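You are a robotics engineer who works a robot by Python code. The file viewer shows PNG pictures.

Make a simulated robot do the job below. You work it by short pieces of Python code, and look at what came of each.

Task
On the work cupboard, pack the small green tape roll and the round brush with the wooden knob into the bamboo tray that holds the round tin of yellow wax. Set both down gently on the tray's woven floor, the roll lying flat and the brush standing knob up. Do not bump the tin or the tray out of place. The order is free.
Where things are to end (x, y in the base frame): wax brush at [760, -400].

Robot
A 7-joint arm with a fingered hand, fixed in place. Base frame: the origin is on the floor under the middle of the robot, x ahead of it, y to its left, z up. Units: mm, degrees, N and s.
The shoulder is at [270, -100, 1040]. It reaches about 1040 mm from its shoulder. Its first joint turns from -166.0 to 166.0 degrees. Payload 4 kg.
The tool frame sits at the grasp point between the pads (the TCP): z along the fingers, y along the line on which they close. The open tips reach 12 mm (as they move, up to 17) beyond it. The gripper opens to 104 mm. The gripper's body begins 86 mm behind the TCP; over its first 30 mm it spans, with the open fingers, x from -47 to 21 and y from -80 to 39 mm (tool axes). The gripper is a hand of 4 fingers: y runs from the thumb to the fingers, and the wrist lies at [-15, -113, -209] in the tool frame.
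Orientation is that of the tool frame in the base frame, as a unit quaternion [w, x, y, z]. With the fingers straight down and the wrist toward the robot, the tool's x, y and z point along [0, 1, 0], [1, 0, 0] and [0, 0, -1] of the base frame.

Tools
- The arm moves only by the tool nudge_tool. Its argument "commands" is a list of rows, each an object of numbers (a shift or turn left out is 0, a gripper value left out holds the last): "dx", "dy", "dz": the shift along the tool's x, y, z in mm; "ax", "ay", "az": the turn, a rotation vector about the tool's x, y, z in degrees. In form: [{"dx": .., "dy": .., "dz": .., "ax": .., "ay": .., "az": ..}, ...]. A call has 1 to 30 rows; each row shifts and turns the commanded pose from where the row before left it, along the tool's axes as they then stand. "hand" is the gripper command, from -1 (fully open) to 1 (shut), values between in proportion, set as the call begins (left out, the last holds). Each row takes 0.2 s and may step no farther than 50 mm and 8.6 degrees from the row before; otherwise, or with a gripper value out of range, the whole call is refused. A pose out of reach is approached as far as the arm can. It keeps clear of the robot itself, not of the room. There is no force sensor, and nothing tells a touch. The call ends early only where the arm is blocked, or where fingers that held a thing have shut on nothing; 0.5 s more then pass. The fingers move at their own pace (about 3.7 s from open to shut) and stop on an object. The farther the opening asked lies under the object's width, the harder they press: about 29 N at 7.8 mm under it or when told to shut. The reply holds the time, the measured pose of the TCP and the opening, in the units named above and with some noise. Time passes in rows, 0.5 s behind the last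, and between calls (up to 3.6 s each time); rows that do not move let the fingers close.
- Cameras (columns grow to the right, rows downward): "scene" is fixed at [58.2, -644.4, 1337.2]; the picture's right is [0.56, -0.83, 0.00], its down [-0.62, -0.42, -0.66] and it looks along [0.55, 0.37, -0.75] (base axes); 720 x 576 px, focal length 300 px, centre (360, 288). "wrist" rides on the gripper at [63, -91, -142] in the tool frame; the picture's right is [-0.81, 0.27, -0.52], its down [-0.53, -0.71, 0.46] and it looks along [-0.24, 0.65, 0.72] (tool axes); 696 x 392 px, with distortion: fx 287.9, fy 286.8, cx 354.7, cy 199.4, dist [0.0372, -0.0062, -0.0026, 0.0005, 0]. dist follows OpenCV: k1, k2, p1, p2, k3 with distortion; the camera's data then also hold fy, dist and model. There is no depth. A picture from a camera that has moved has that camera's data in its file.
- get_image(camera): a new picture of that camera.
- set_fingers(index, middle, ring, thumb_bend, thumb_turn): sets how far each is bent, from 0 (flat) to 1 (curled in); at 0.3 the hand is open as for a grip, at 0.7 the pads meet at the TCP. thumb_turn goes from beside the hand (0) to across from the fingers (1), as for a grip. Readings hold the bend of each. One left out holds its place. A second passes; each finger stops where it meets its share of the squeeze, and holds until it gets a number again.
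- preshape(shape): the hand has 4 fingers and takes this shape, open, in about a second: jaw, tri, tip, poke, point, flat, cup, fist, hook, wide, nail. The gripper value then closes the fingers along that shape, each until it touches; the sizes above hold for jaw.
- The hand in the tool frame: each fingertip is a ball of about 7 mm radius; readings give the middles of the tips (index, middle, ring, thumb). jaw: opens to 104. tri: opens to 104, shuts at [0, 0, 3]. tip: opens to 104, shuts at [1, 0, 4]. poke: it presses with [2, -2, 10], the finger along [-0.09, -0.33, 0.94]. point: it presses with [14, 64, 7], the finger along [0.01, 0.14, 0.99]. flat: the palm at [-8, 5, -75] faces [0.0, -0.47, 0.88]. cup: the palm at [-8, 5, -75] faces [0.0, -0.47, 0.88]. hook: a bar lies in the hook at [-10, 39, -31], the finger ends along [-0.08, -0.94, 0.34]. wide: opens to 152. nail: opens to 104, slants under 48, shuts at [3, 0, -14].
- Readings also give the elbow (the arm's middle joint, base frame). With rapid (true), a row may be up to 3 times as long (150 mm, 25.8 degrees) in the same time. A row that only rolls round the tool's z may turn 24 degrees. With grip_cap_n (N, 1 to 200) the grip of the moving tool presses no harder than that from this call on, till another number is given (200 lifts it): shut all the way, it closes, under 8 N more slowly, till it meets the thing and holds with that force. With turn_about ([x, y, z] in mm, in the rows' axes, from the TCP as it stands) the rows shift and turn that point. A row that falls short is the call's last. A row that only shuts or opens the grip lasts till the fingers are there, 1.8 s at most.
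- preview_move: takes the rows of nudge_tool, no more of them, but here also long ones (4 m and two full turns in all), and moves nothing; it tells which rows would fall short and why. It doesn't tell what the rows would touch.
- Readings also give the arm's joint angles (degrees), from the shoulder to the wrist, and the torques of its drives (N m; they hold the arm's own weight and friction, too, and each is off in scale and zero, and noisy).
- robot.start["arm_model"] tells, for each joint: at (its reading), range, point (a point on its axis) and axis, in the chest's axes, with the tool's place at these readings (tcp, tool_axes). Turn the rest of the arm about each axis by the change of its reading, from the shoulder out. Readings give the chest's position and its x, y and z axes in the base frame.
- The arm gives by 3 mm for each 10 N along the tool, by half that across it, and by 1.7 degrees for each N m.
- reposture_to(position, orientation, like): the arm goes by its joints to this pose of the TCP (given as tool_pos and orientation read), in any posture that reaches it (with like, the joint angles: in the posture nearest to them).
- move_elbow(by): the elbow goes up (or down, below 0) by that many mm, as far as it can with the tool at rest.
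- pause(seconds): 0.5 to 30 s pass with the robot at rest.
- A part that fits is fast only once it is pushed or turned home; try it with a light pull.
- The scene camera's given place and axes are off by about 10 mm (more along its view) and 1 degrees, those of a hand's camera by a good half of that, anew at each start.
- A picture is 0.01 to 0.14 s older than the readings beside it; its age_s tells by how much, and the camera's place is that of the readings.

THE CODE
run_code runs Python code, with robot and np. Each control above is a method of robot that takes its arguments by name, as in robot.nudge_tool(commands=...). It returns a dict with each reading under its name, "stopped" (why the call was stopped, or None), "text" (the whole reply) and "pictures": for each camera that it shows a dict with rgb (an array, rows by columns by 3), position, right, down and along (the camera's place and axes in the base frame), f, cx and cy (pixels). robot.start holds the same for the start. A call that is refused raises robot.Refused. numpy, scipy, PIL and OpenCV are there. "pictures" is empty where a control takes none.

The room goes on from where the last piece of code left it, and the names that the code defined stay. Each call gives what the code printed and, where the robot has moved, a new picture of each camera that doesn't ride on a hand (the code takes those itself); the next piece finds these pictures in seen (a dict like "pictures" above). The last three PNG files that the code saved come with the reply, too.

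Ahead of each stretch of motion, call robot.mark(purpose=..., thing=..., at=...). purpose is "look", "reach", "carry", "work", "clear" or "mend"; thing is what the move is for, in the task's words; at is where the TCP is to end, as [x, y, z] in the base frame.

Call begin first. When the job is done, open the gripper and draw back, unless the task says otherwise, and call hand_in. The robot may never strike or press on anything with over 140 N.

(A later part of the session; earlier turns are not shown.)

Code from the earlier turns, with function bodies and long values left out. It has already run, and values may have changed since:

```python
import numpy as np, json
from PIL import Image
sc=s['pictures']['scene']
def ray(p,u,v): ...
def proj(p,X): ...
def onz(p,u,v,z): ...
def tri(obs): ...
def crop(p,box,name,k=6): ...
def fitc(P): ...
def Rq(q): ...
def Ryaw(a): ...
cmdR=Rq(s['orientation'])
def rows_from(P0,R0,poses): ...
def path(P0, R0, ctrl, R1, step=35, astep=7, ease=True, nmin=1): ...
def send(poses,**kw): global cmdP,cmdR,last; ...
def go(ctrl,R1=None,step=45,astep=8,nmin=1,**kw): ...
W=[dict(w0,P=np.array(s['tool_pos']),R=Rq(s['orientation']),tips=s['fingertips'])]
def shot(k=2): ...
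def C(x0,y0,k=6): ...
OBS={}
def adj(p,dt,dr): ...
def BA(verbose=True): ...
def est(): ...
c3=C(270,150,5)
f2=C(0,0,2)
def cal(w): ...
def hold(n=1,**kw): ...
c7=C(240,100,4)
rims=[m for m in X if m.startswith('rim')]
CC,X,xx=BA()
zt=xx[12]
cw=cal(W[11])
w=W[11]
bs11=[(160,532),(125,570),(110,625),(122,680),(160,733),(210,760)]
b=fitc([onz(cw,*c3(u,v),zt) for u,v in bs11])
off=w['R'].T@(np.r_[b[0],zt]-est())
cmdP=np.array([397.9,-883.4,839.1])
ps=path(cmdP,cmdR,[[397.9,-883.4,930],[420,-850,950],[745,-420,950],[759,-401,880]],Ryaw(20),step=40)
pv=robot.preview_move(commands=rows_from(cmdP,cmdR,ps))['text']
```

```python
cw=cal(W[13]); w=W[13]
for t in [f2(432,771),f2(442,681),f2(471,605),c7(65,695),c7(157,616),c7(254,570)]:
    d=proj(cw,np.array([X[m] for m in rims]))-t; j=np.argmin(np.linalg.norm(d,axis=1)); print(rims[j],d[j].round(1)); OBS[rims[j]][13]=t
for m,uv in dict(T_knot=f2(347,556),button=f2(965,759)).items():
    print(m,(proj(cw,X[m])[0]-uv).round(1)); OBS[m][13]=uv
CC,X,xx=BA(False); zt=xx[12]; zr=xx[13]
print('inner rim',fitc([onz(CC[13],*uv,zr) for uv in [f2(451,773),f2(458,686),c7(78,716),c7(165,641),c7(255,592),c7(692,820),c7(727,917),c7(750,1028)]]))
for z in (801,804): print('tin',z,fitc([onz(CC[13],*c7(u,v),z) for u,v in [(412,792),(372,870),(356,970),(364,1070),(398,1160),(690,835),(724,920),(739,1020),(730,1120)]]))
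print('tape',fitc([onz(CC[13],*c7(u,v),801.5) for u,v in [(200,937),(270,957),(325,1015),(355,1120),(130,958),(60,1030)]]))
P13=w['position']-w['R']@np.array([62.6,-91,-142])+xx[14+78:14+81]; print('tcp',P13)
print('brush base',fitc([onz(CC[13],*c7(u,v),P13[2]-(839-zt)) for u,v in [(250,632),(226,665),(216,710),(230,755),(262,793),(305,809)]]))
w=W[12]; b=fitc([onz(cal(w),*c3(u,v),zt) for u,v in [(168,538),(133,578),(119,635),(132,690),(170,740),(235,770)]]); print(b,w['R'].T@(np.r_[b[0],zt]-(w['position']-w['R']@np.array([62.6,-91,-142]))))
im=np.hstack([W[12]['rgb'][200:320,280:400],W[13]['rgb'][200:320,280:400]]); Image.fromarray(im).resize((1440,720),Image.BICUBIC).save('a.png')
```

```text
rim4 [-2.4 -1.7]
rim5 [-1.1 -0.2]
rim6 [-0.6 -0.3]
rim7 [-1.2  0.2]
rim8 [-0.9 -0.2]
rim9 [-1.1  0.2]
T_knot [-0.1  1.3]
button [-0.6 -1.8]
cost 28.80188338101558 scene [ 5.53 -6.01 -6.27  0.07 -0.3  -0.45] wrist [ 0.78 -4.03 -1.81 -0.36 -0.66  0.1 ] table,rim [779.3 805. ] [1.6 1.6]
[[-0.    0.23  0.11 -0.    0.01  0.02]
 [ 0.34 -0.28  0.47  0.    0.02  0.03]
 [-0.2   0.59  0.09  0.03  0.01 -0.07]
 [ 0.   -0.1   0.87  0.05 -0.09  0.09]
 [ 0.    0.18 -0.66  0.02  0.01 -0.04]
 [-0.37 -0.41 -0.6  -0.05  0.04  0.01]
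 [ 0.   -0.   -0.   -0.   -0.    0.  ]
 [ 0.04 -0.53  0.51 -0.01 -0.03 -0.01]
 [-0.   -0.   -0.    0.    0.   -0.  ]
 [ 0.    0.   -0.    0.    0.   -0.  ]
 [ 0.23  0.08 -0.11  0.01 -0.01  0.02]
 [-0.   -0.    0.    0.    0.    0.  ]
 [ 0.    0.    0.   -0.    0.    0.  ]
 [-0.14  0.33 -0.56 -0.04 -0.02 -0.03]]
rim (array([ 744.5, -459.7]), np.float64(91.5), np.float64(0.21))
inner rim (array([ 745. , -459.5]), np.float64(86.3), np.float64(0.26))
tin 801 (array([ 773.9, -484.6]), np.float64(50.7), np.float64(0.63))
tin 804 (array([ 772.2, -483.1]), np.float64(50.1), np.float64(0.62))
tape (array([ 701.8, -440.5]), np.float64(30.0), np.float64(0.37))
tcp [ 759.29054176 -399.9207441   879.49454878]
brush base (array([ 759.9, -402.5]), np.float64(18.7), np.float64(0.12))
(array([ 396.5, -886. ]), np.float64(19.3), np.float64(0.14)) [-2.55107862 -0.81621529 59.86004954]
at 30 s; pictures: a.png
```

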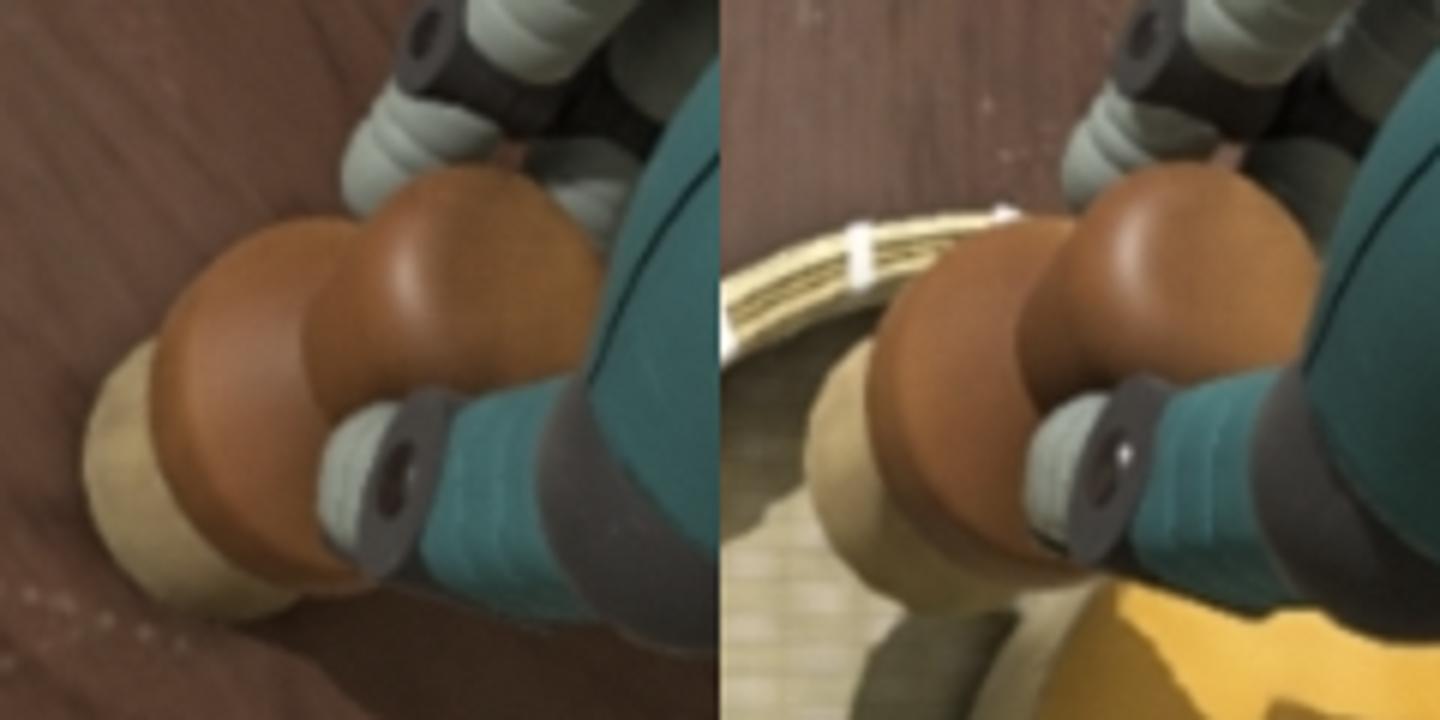

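```python
robot.mark(purpose='carry',thing='round brush with the wooden knob',at=[759,-400,841.5])
cmdP=np.array([759.1,-400.0,879.8]); R20=cmdR
send([(np.array([758.7,-400.0,z]),R20) for z in [874,864,854,848,845,843,841.5]])
shot(); print(est()); crop(W[-1],(240,100,480,392),'c.png',4)
crop(robot.get_image(camera='scene')['pictures']['scene'],(390,180,490,275),'a.png',10)
```

```text
time: 31.6
tool_pos: [757.9, -400.5, 843.5]
orientation: [0.001, 0.573, 0.82, -0.001]
width: 15.0
shape: tri
bend: [0.65, 0.65, 1.0, 0.62, 1.0]
fingertips: [[10.7, 13.0, 4.7], [-8.7, 14.0, 3.9], [-24.9, -4.2, -66.1], [1.4, -20.3, 3.5]]
joint angles: [65.2, 41.2, 29.9, 110.9, 44.2, 19.9, -105.3]
joint torques: [-0.56, -22.85, 3.98, -5.7, 0.12, 0.29, 0.06]
elbow: [416.4, -368.0, 1335.1]
joints allow a turn about the tool's z of: [360.0, -170.0]
chest position: [271.2, -1.3, 1038.9]
chest axes: [[1.0, 0.0, -0.0016], [0.0, 1.0, 0.002], [0.0016, -0.002, 1.0]]
cmd [ 758.7 -400.   841.5] stopped None
[ 758.87272219 -401.5455547   842.71496131]
at 32 s; pictures: scene, w14.png, c.png, a.png
```

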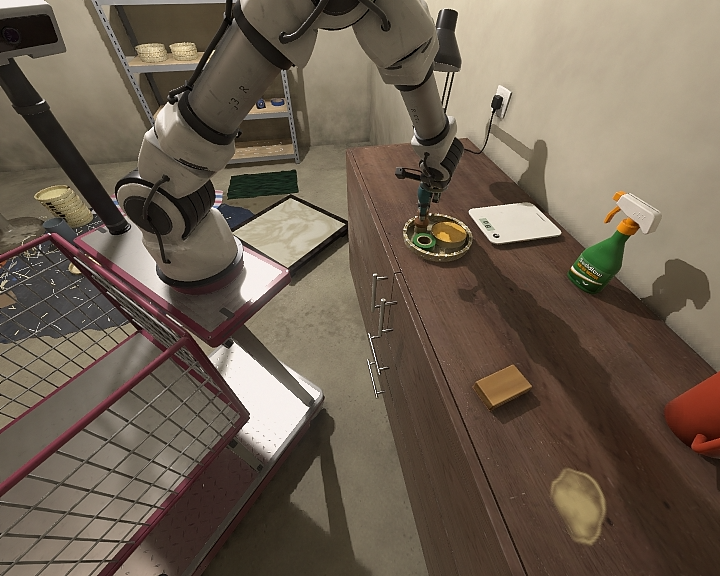

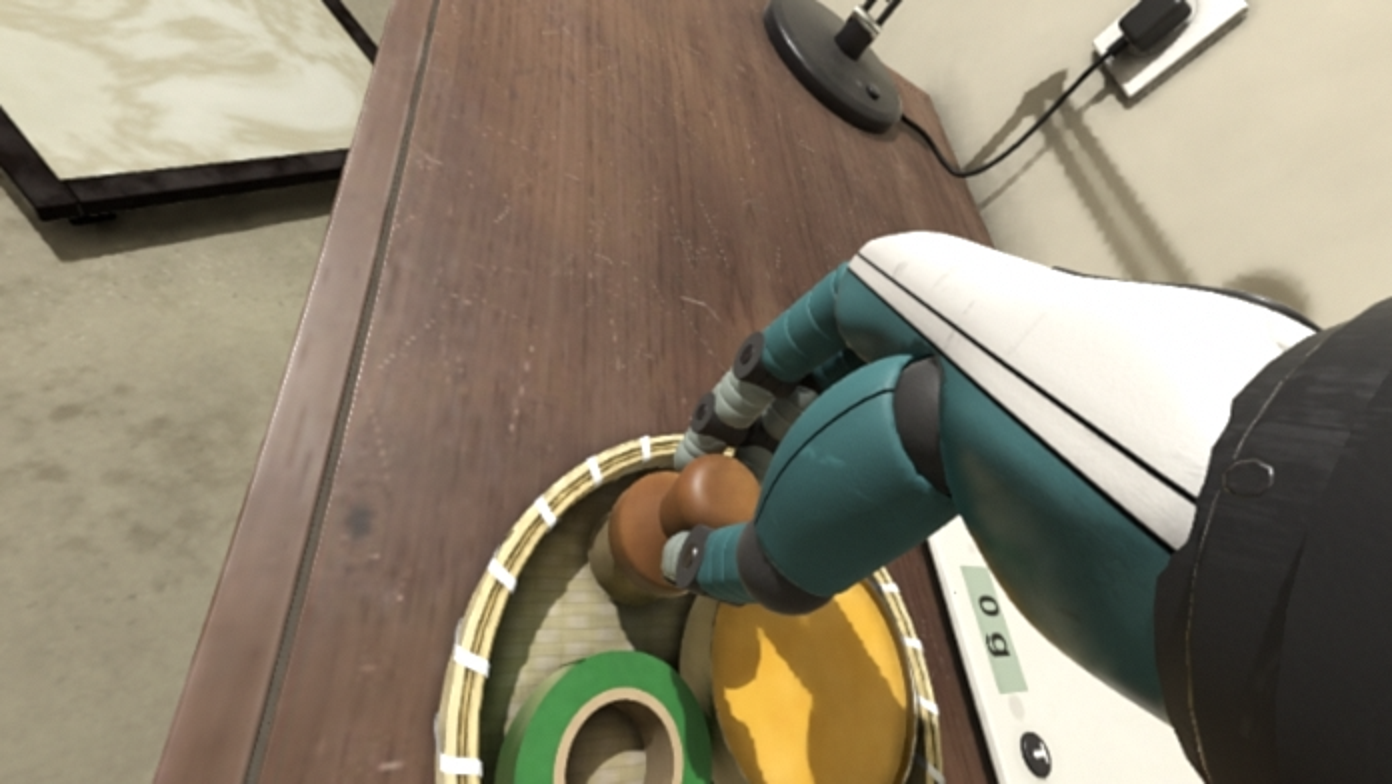

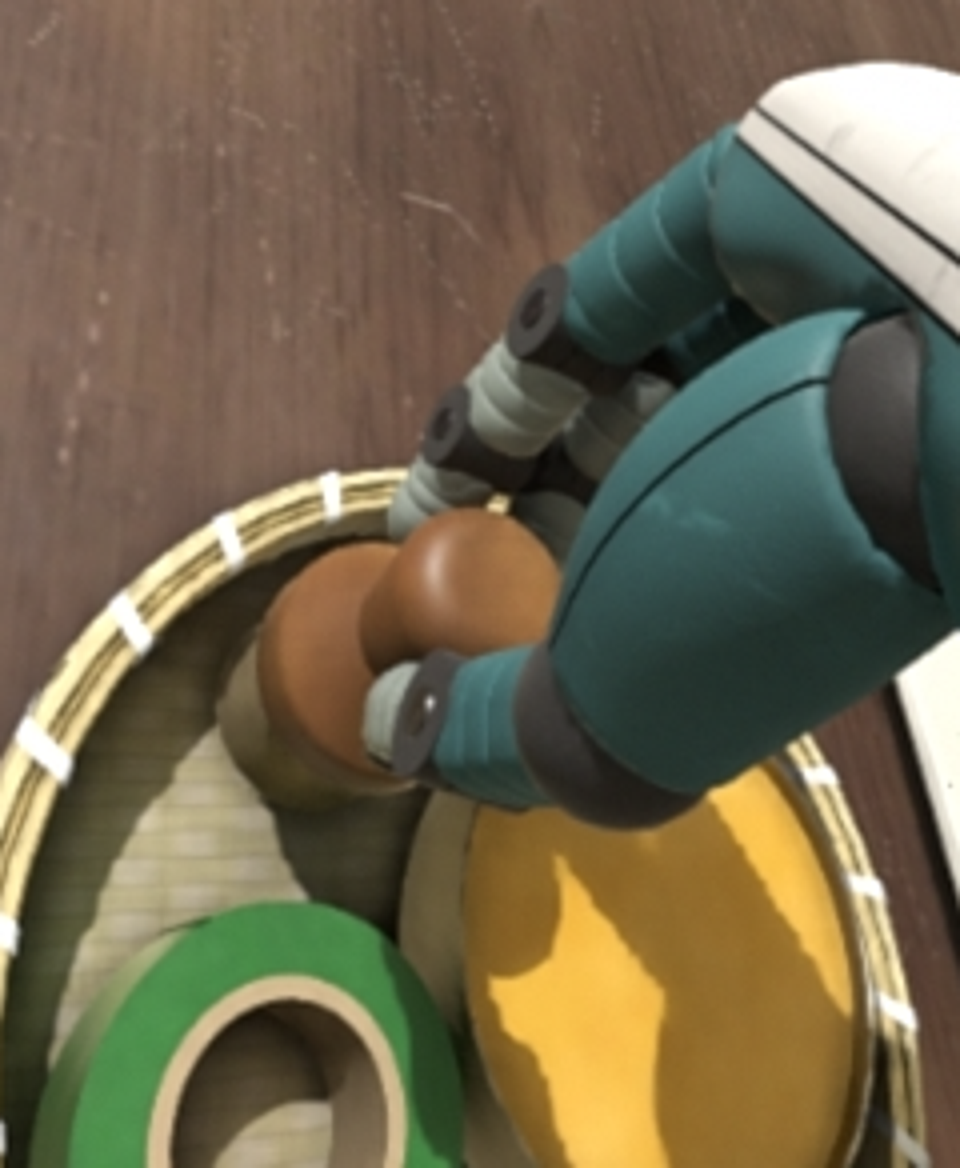

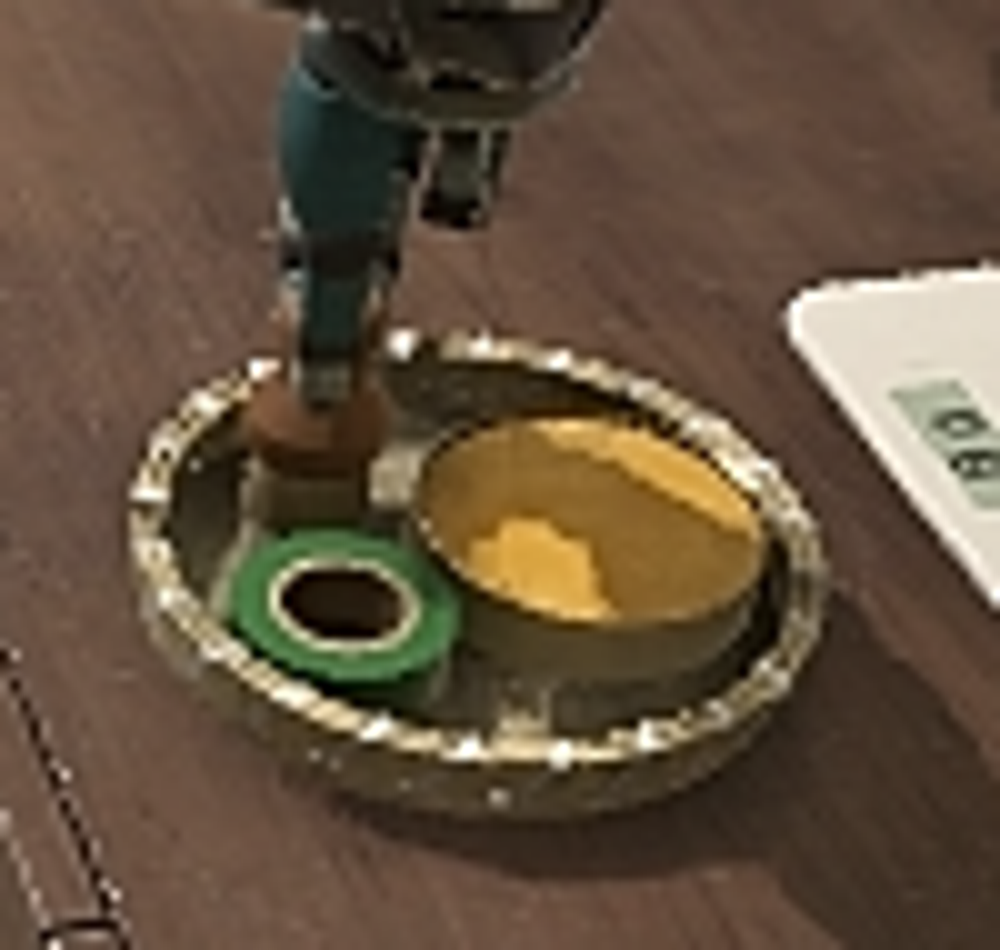

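```python
send([(np.array([758.7,-399.7,z]),R20) for z in [840.7,840.0]])
shot(); print(est())
im=np.hstack([W[-2]['rgb'][200:340,260:400],W[-1]['rgb'][200:340,260:400]]); Image.fromarray(im).resize((1400,700),Image.BICUBIC).save('a.png')
```

```text
time: 32.3
tool_pos: [758.4, -400.2, 841.1]
orientation: [0.002, 0.573, 0.819, -0.001]
width: 14.7
shape: tri
bend: [0.65, 0.65, 1.0, 0.62, 1.0]
fingertips: [[9.7, 12.5, 3.8], [-8.5, 14.3, 2.4], [-24.9, -4.2, -66.1], [1.4, -20.3, 3.5]]
joint angles: [65.2, 41.3, 30.1, 111.1, 44.3, 19.6, -105.4]
joint torques: [-0.41, -21.53, 3.96, -4.31, 0.13, 0.31, 0.04]
elbow: [416.4, -368.0, 1335.1]
joints allow a turn about the tool's z of: [360.0, -170.0]
chest position: [271.1, -1.2, 1038.9]
chest axes: [[1.0, 0.0, -0.0016], [0.0, 1.0, 0.0019], [0.0016, -0.0019, 1.0]]
cmd [ 758.7 -399.7  840. ] stopped None
[ 759.02308559 -400.53822835  841.26902857]
at 32 s; pictures: scene, w15.png, a.png
```

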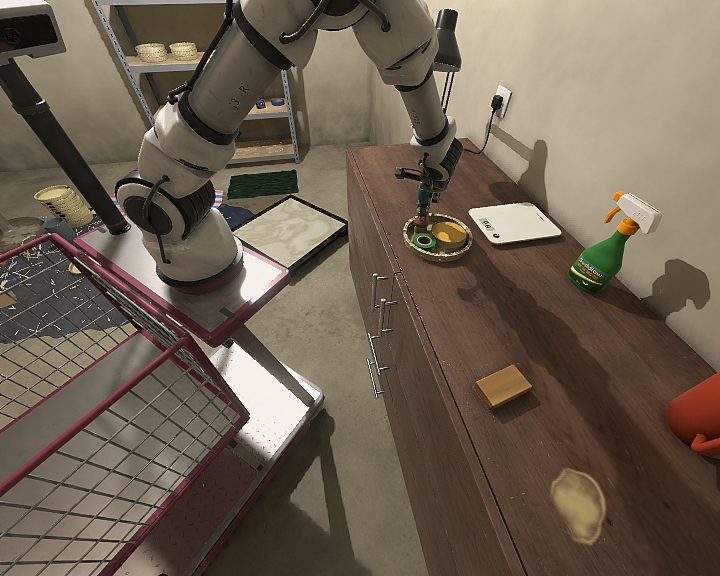

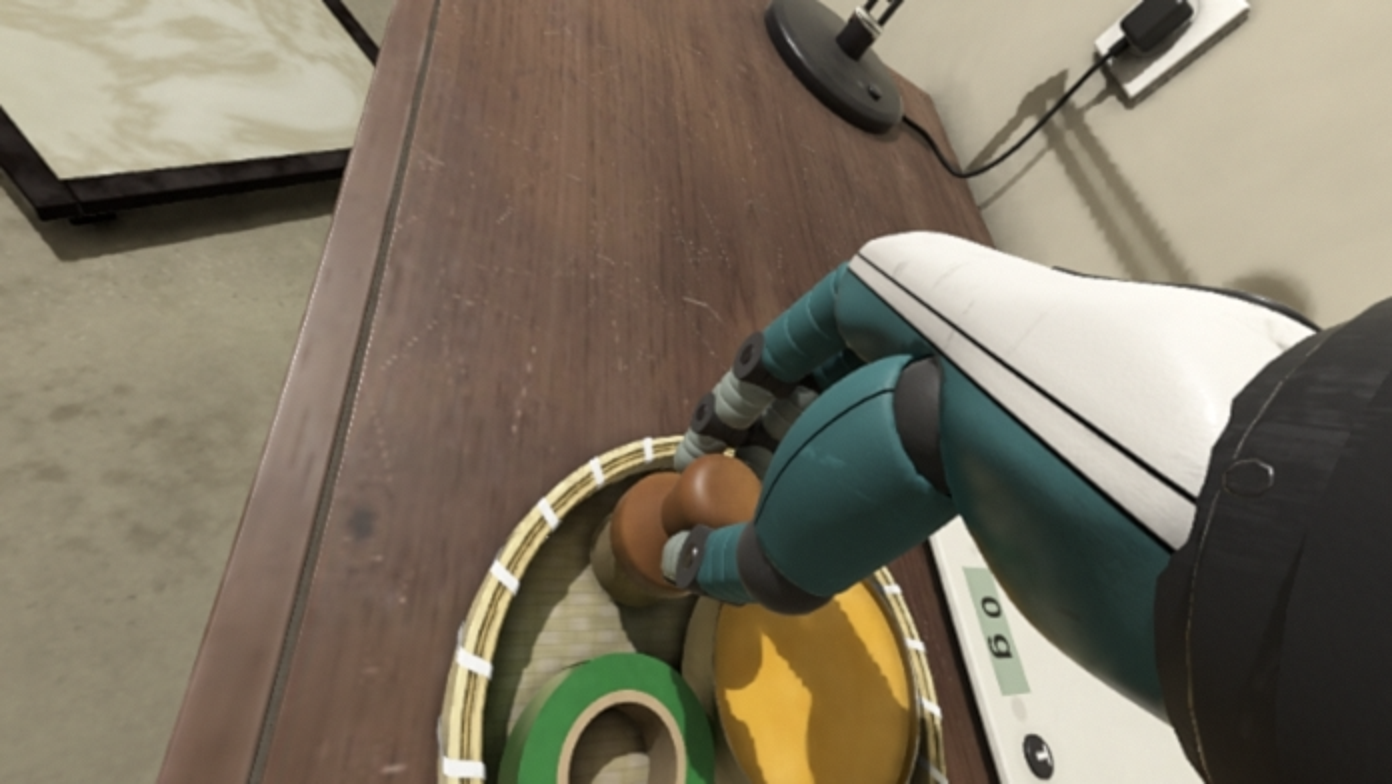

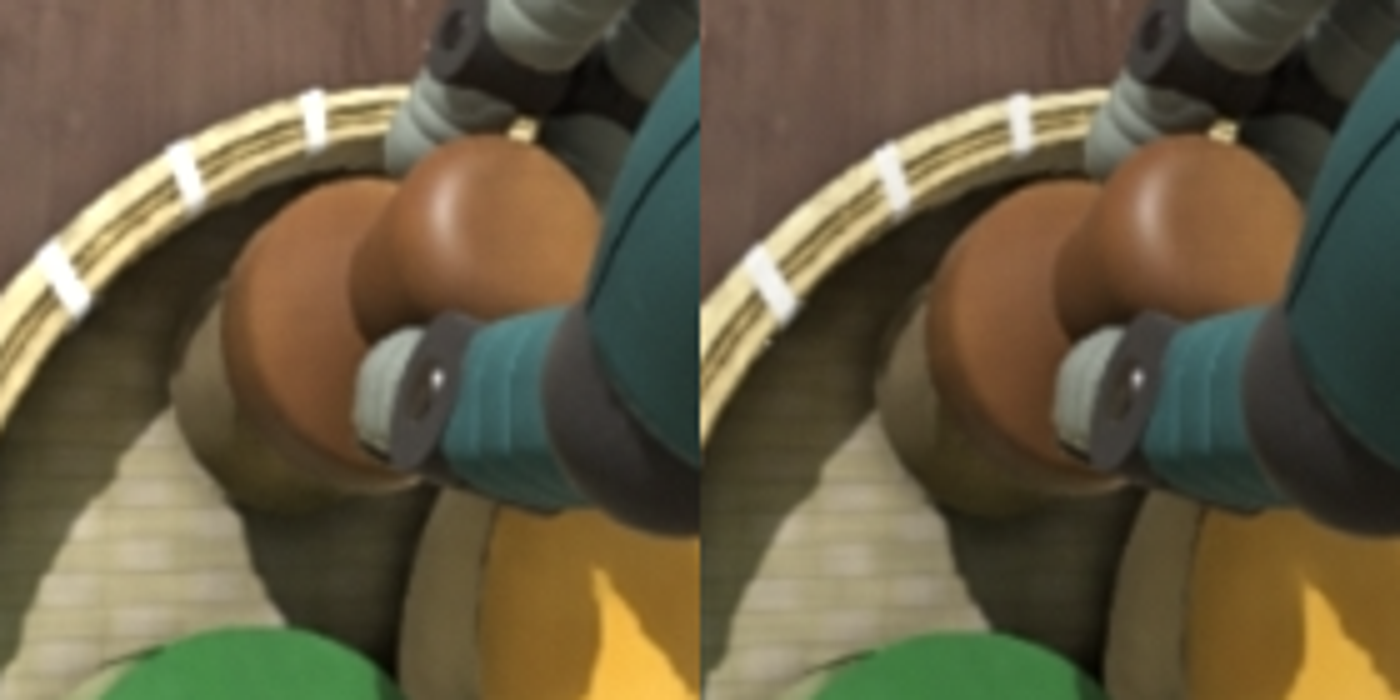

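```python
robot.mark(purpose='clear',thing='round brush with the wooden knob',at=[630,-450,980])
r=robot.nudge_tool(commands=[{}],hand=-0.2); last=r; print(r['width'],r['fingertips'])
if r['width']>52:
    cmdP=np.array([759,-400.5,841.])
    go([[759,-400.5,900],[759,-400.5,960],[630,-450,980]],step=36,hand=-1)
    shot(); crop(W[-1],(230,110,430,300),'c.png',5)
    sn=robot.get_image(camera='scene')['pictures']['scene']
    im=np.hstack([sc['rgb'][190:275,390:490],sn['rgb'][190:275,390:490]]); Image.fromarray(im).resize((1400,595),Image.BICUBIC).save('a.png')
```

```text
63.4 [[9.6, 38.2, 4.2], [-8.9, 38.3, 3.5], [-23.9, -7.1, -55.8], [-0.3, -38.7, 2.9]]
time: 35.9
tool_pos: [629.3, -451.3, 977.8]
orientation: [0.003, 0.573, 0.819, 0.0]
width: 95.1
shape: tri
bend: [0.32, 0.3, 0.95, 0.34, 0.97]
fingertips: [[8.4, 57.8, 2.1], [-9.1, 59.2, 3.4], [-23.9, -7.1, -55.8], [0.3, -60.3, 1.3]]
joint angles: [77.0, 20.9, 23.6, 115.1, 42.2, 43.3, -106.6]
joint torques: [-0.72, -16.87, 1.81, -7.57, 0.47, 0.31, 0.07]
elbow: [328.8, -277.0, 1423.0]
joints allow a turn about the tool's z of: [60.0, -160.0]
chest position: [271.0, -1.0, 1038.9]
chest axes: [[1.0, 0.0001, -0.0015], [-0.0001, 1.0, 0.0018], [0.0015, -0.0018, 1.0]]
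cmd [ 630. -450.  980.] stopped None
at 36 s; pictures: scene, w16.png, c.png, a.png
```

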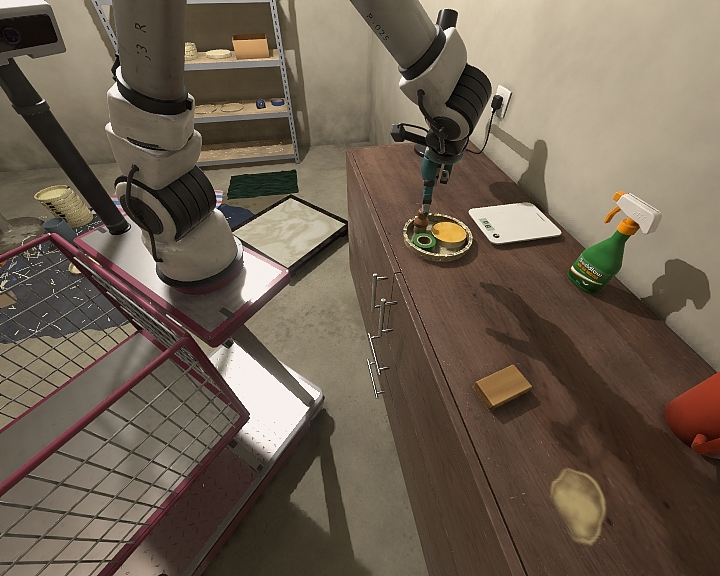

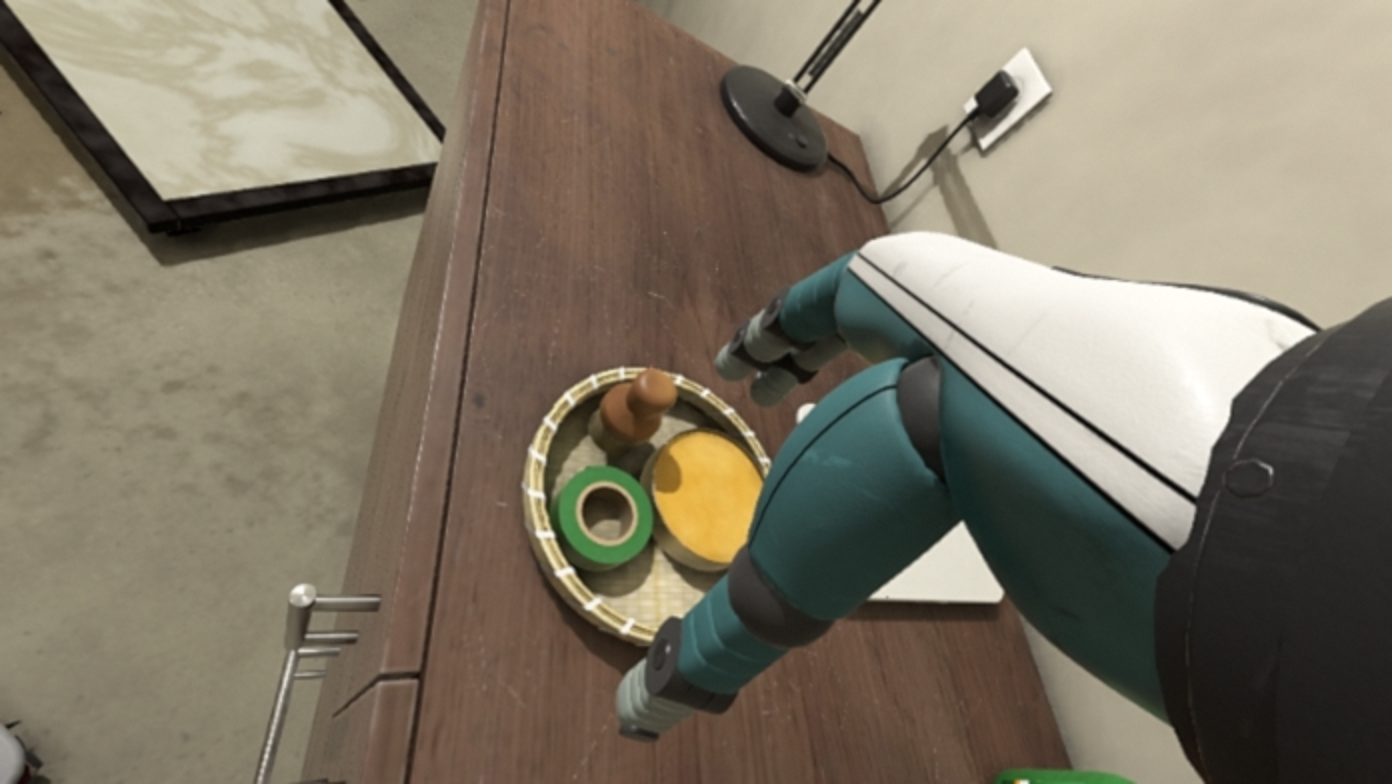

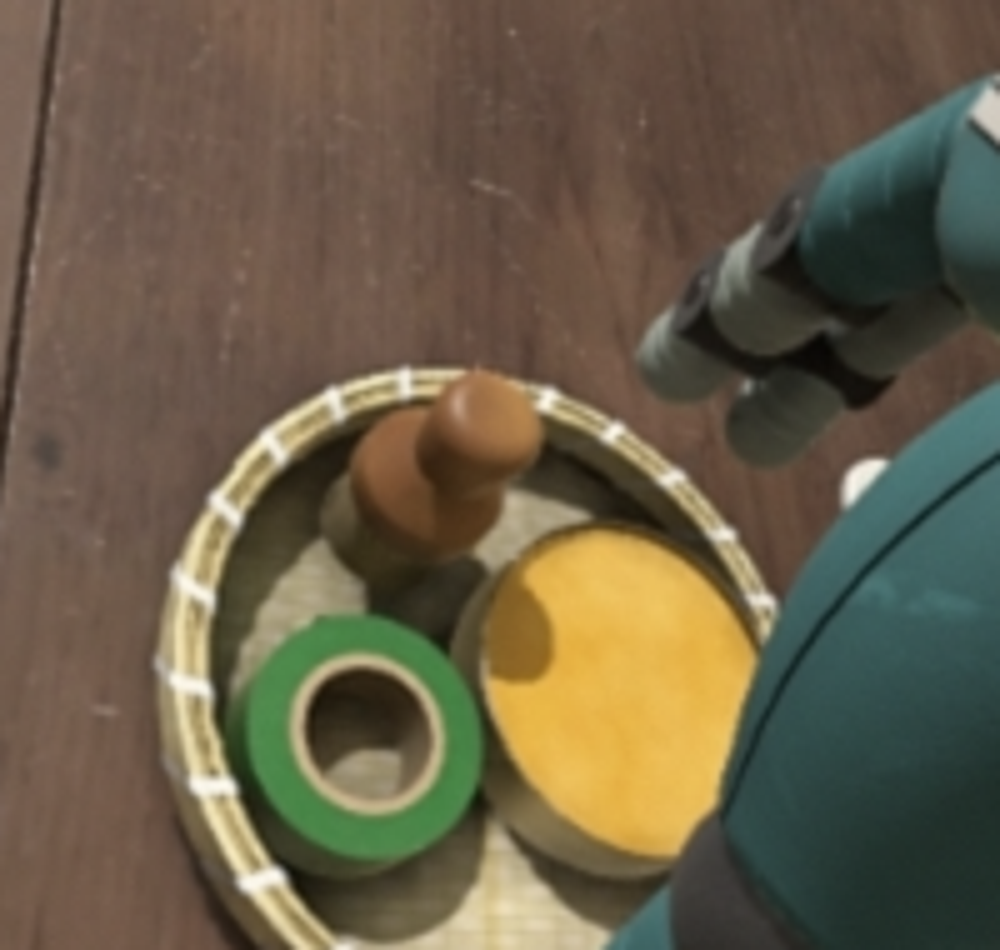

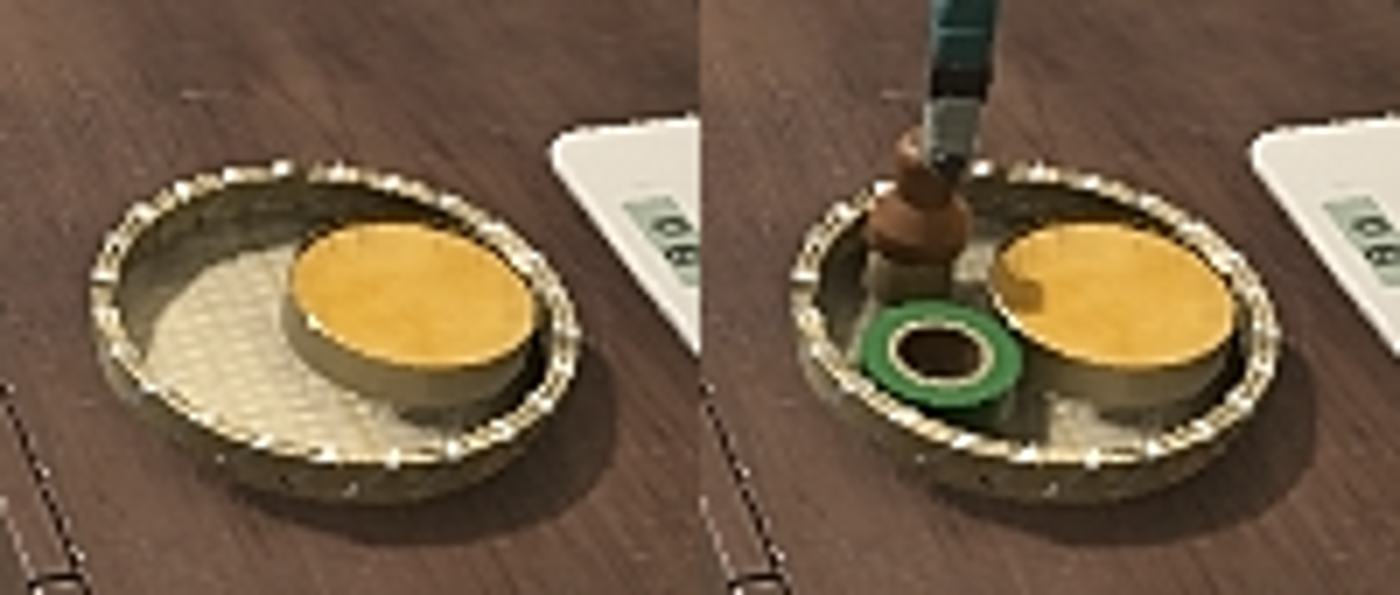

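```python
cw=cal(W[-1]); cf=C(230,110,5)
print('knob',onz(cw,*cf(481,428),840).round(1),'body',onz(cw,*cf(426,484),812).round(1),'tape',onz(cw,*cf(368,733),802).round(1))
```

```text
knob [ 760.6 -401.   840. ] body [ 756.8 -401.5  812. ] tape [ 700.1 -440.1  802. ]
at 36 s; pictures: none, as the robot has not moved
```

Request:
hand_in()

```text
Handed in.
```

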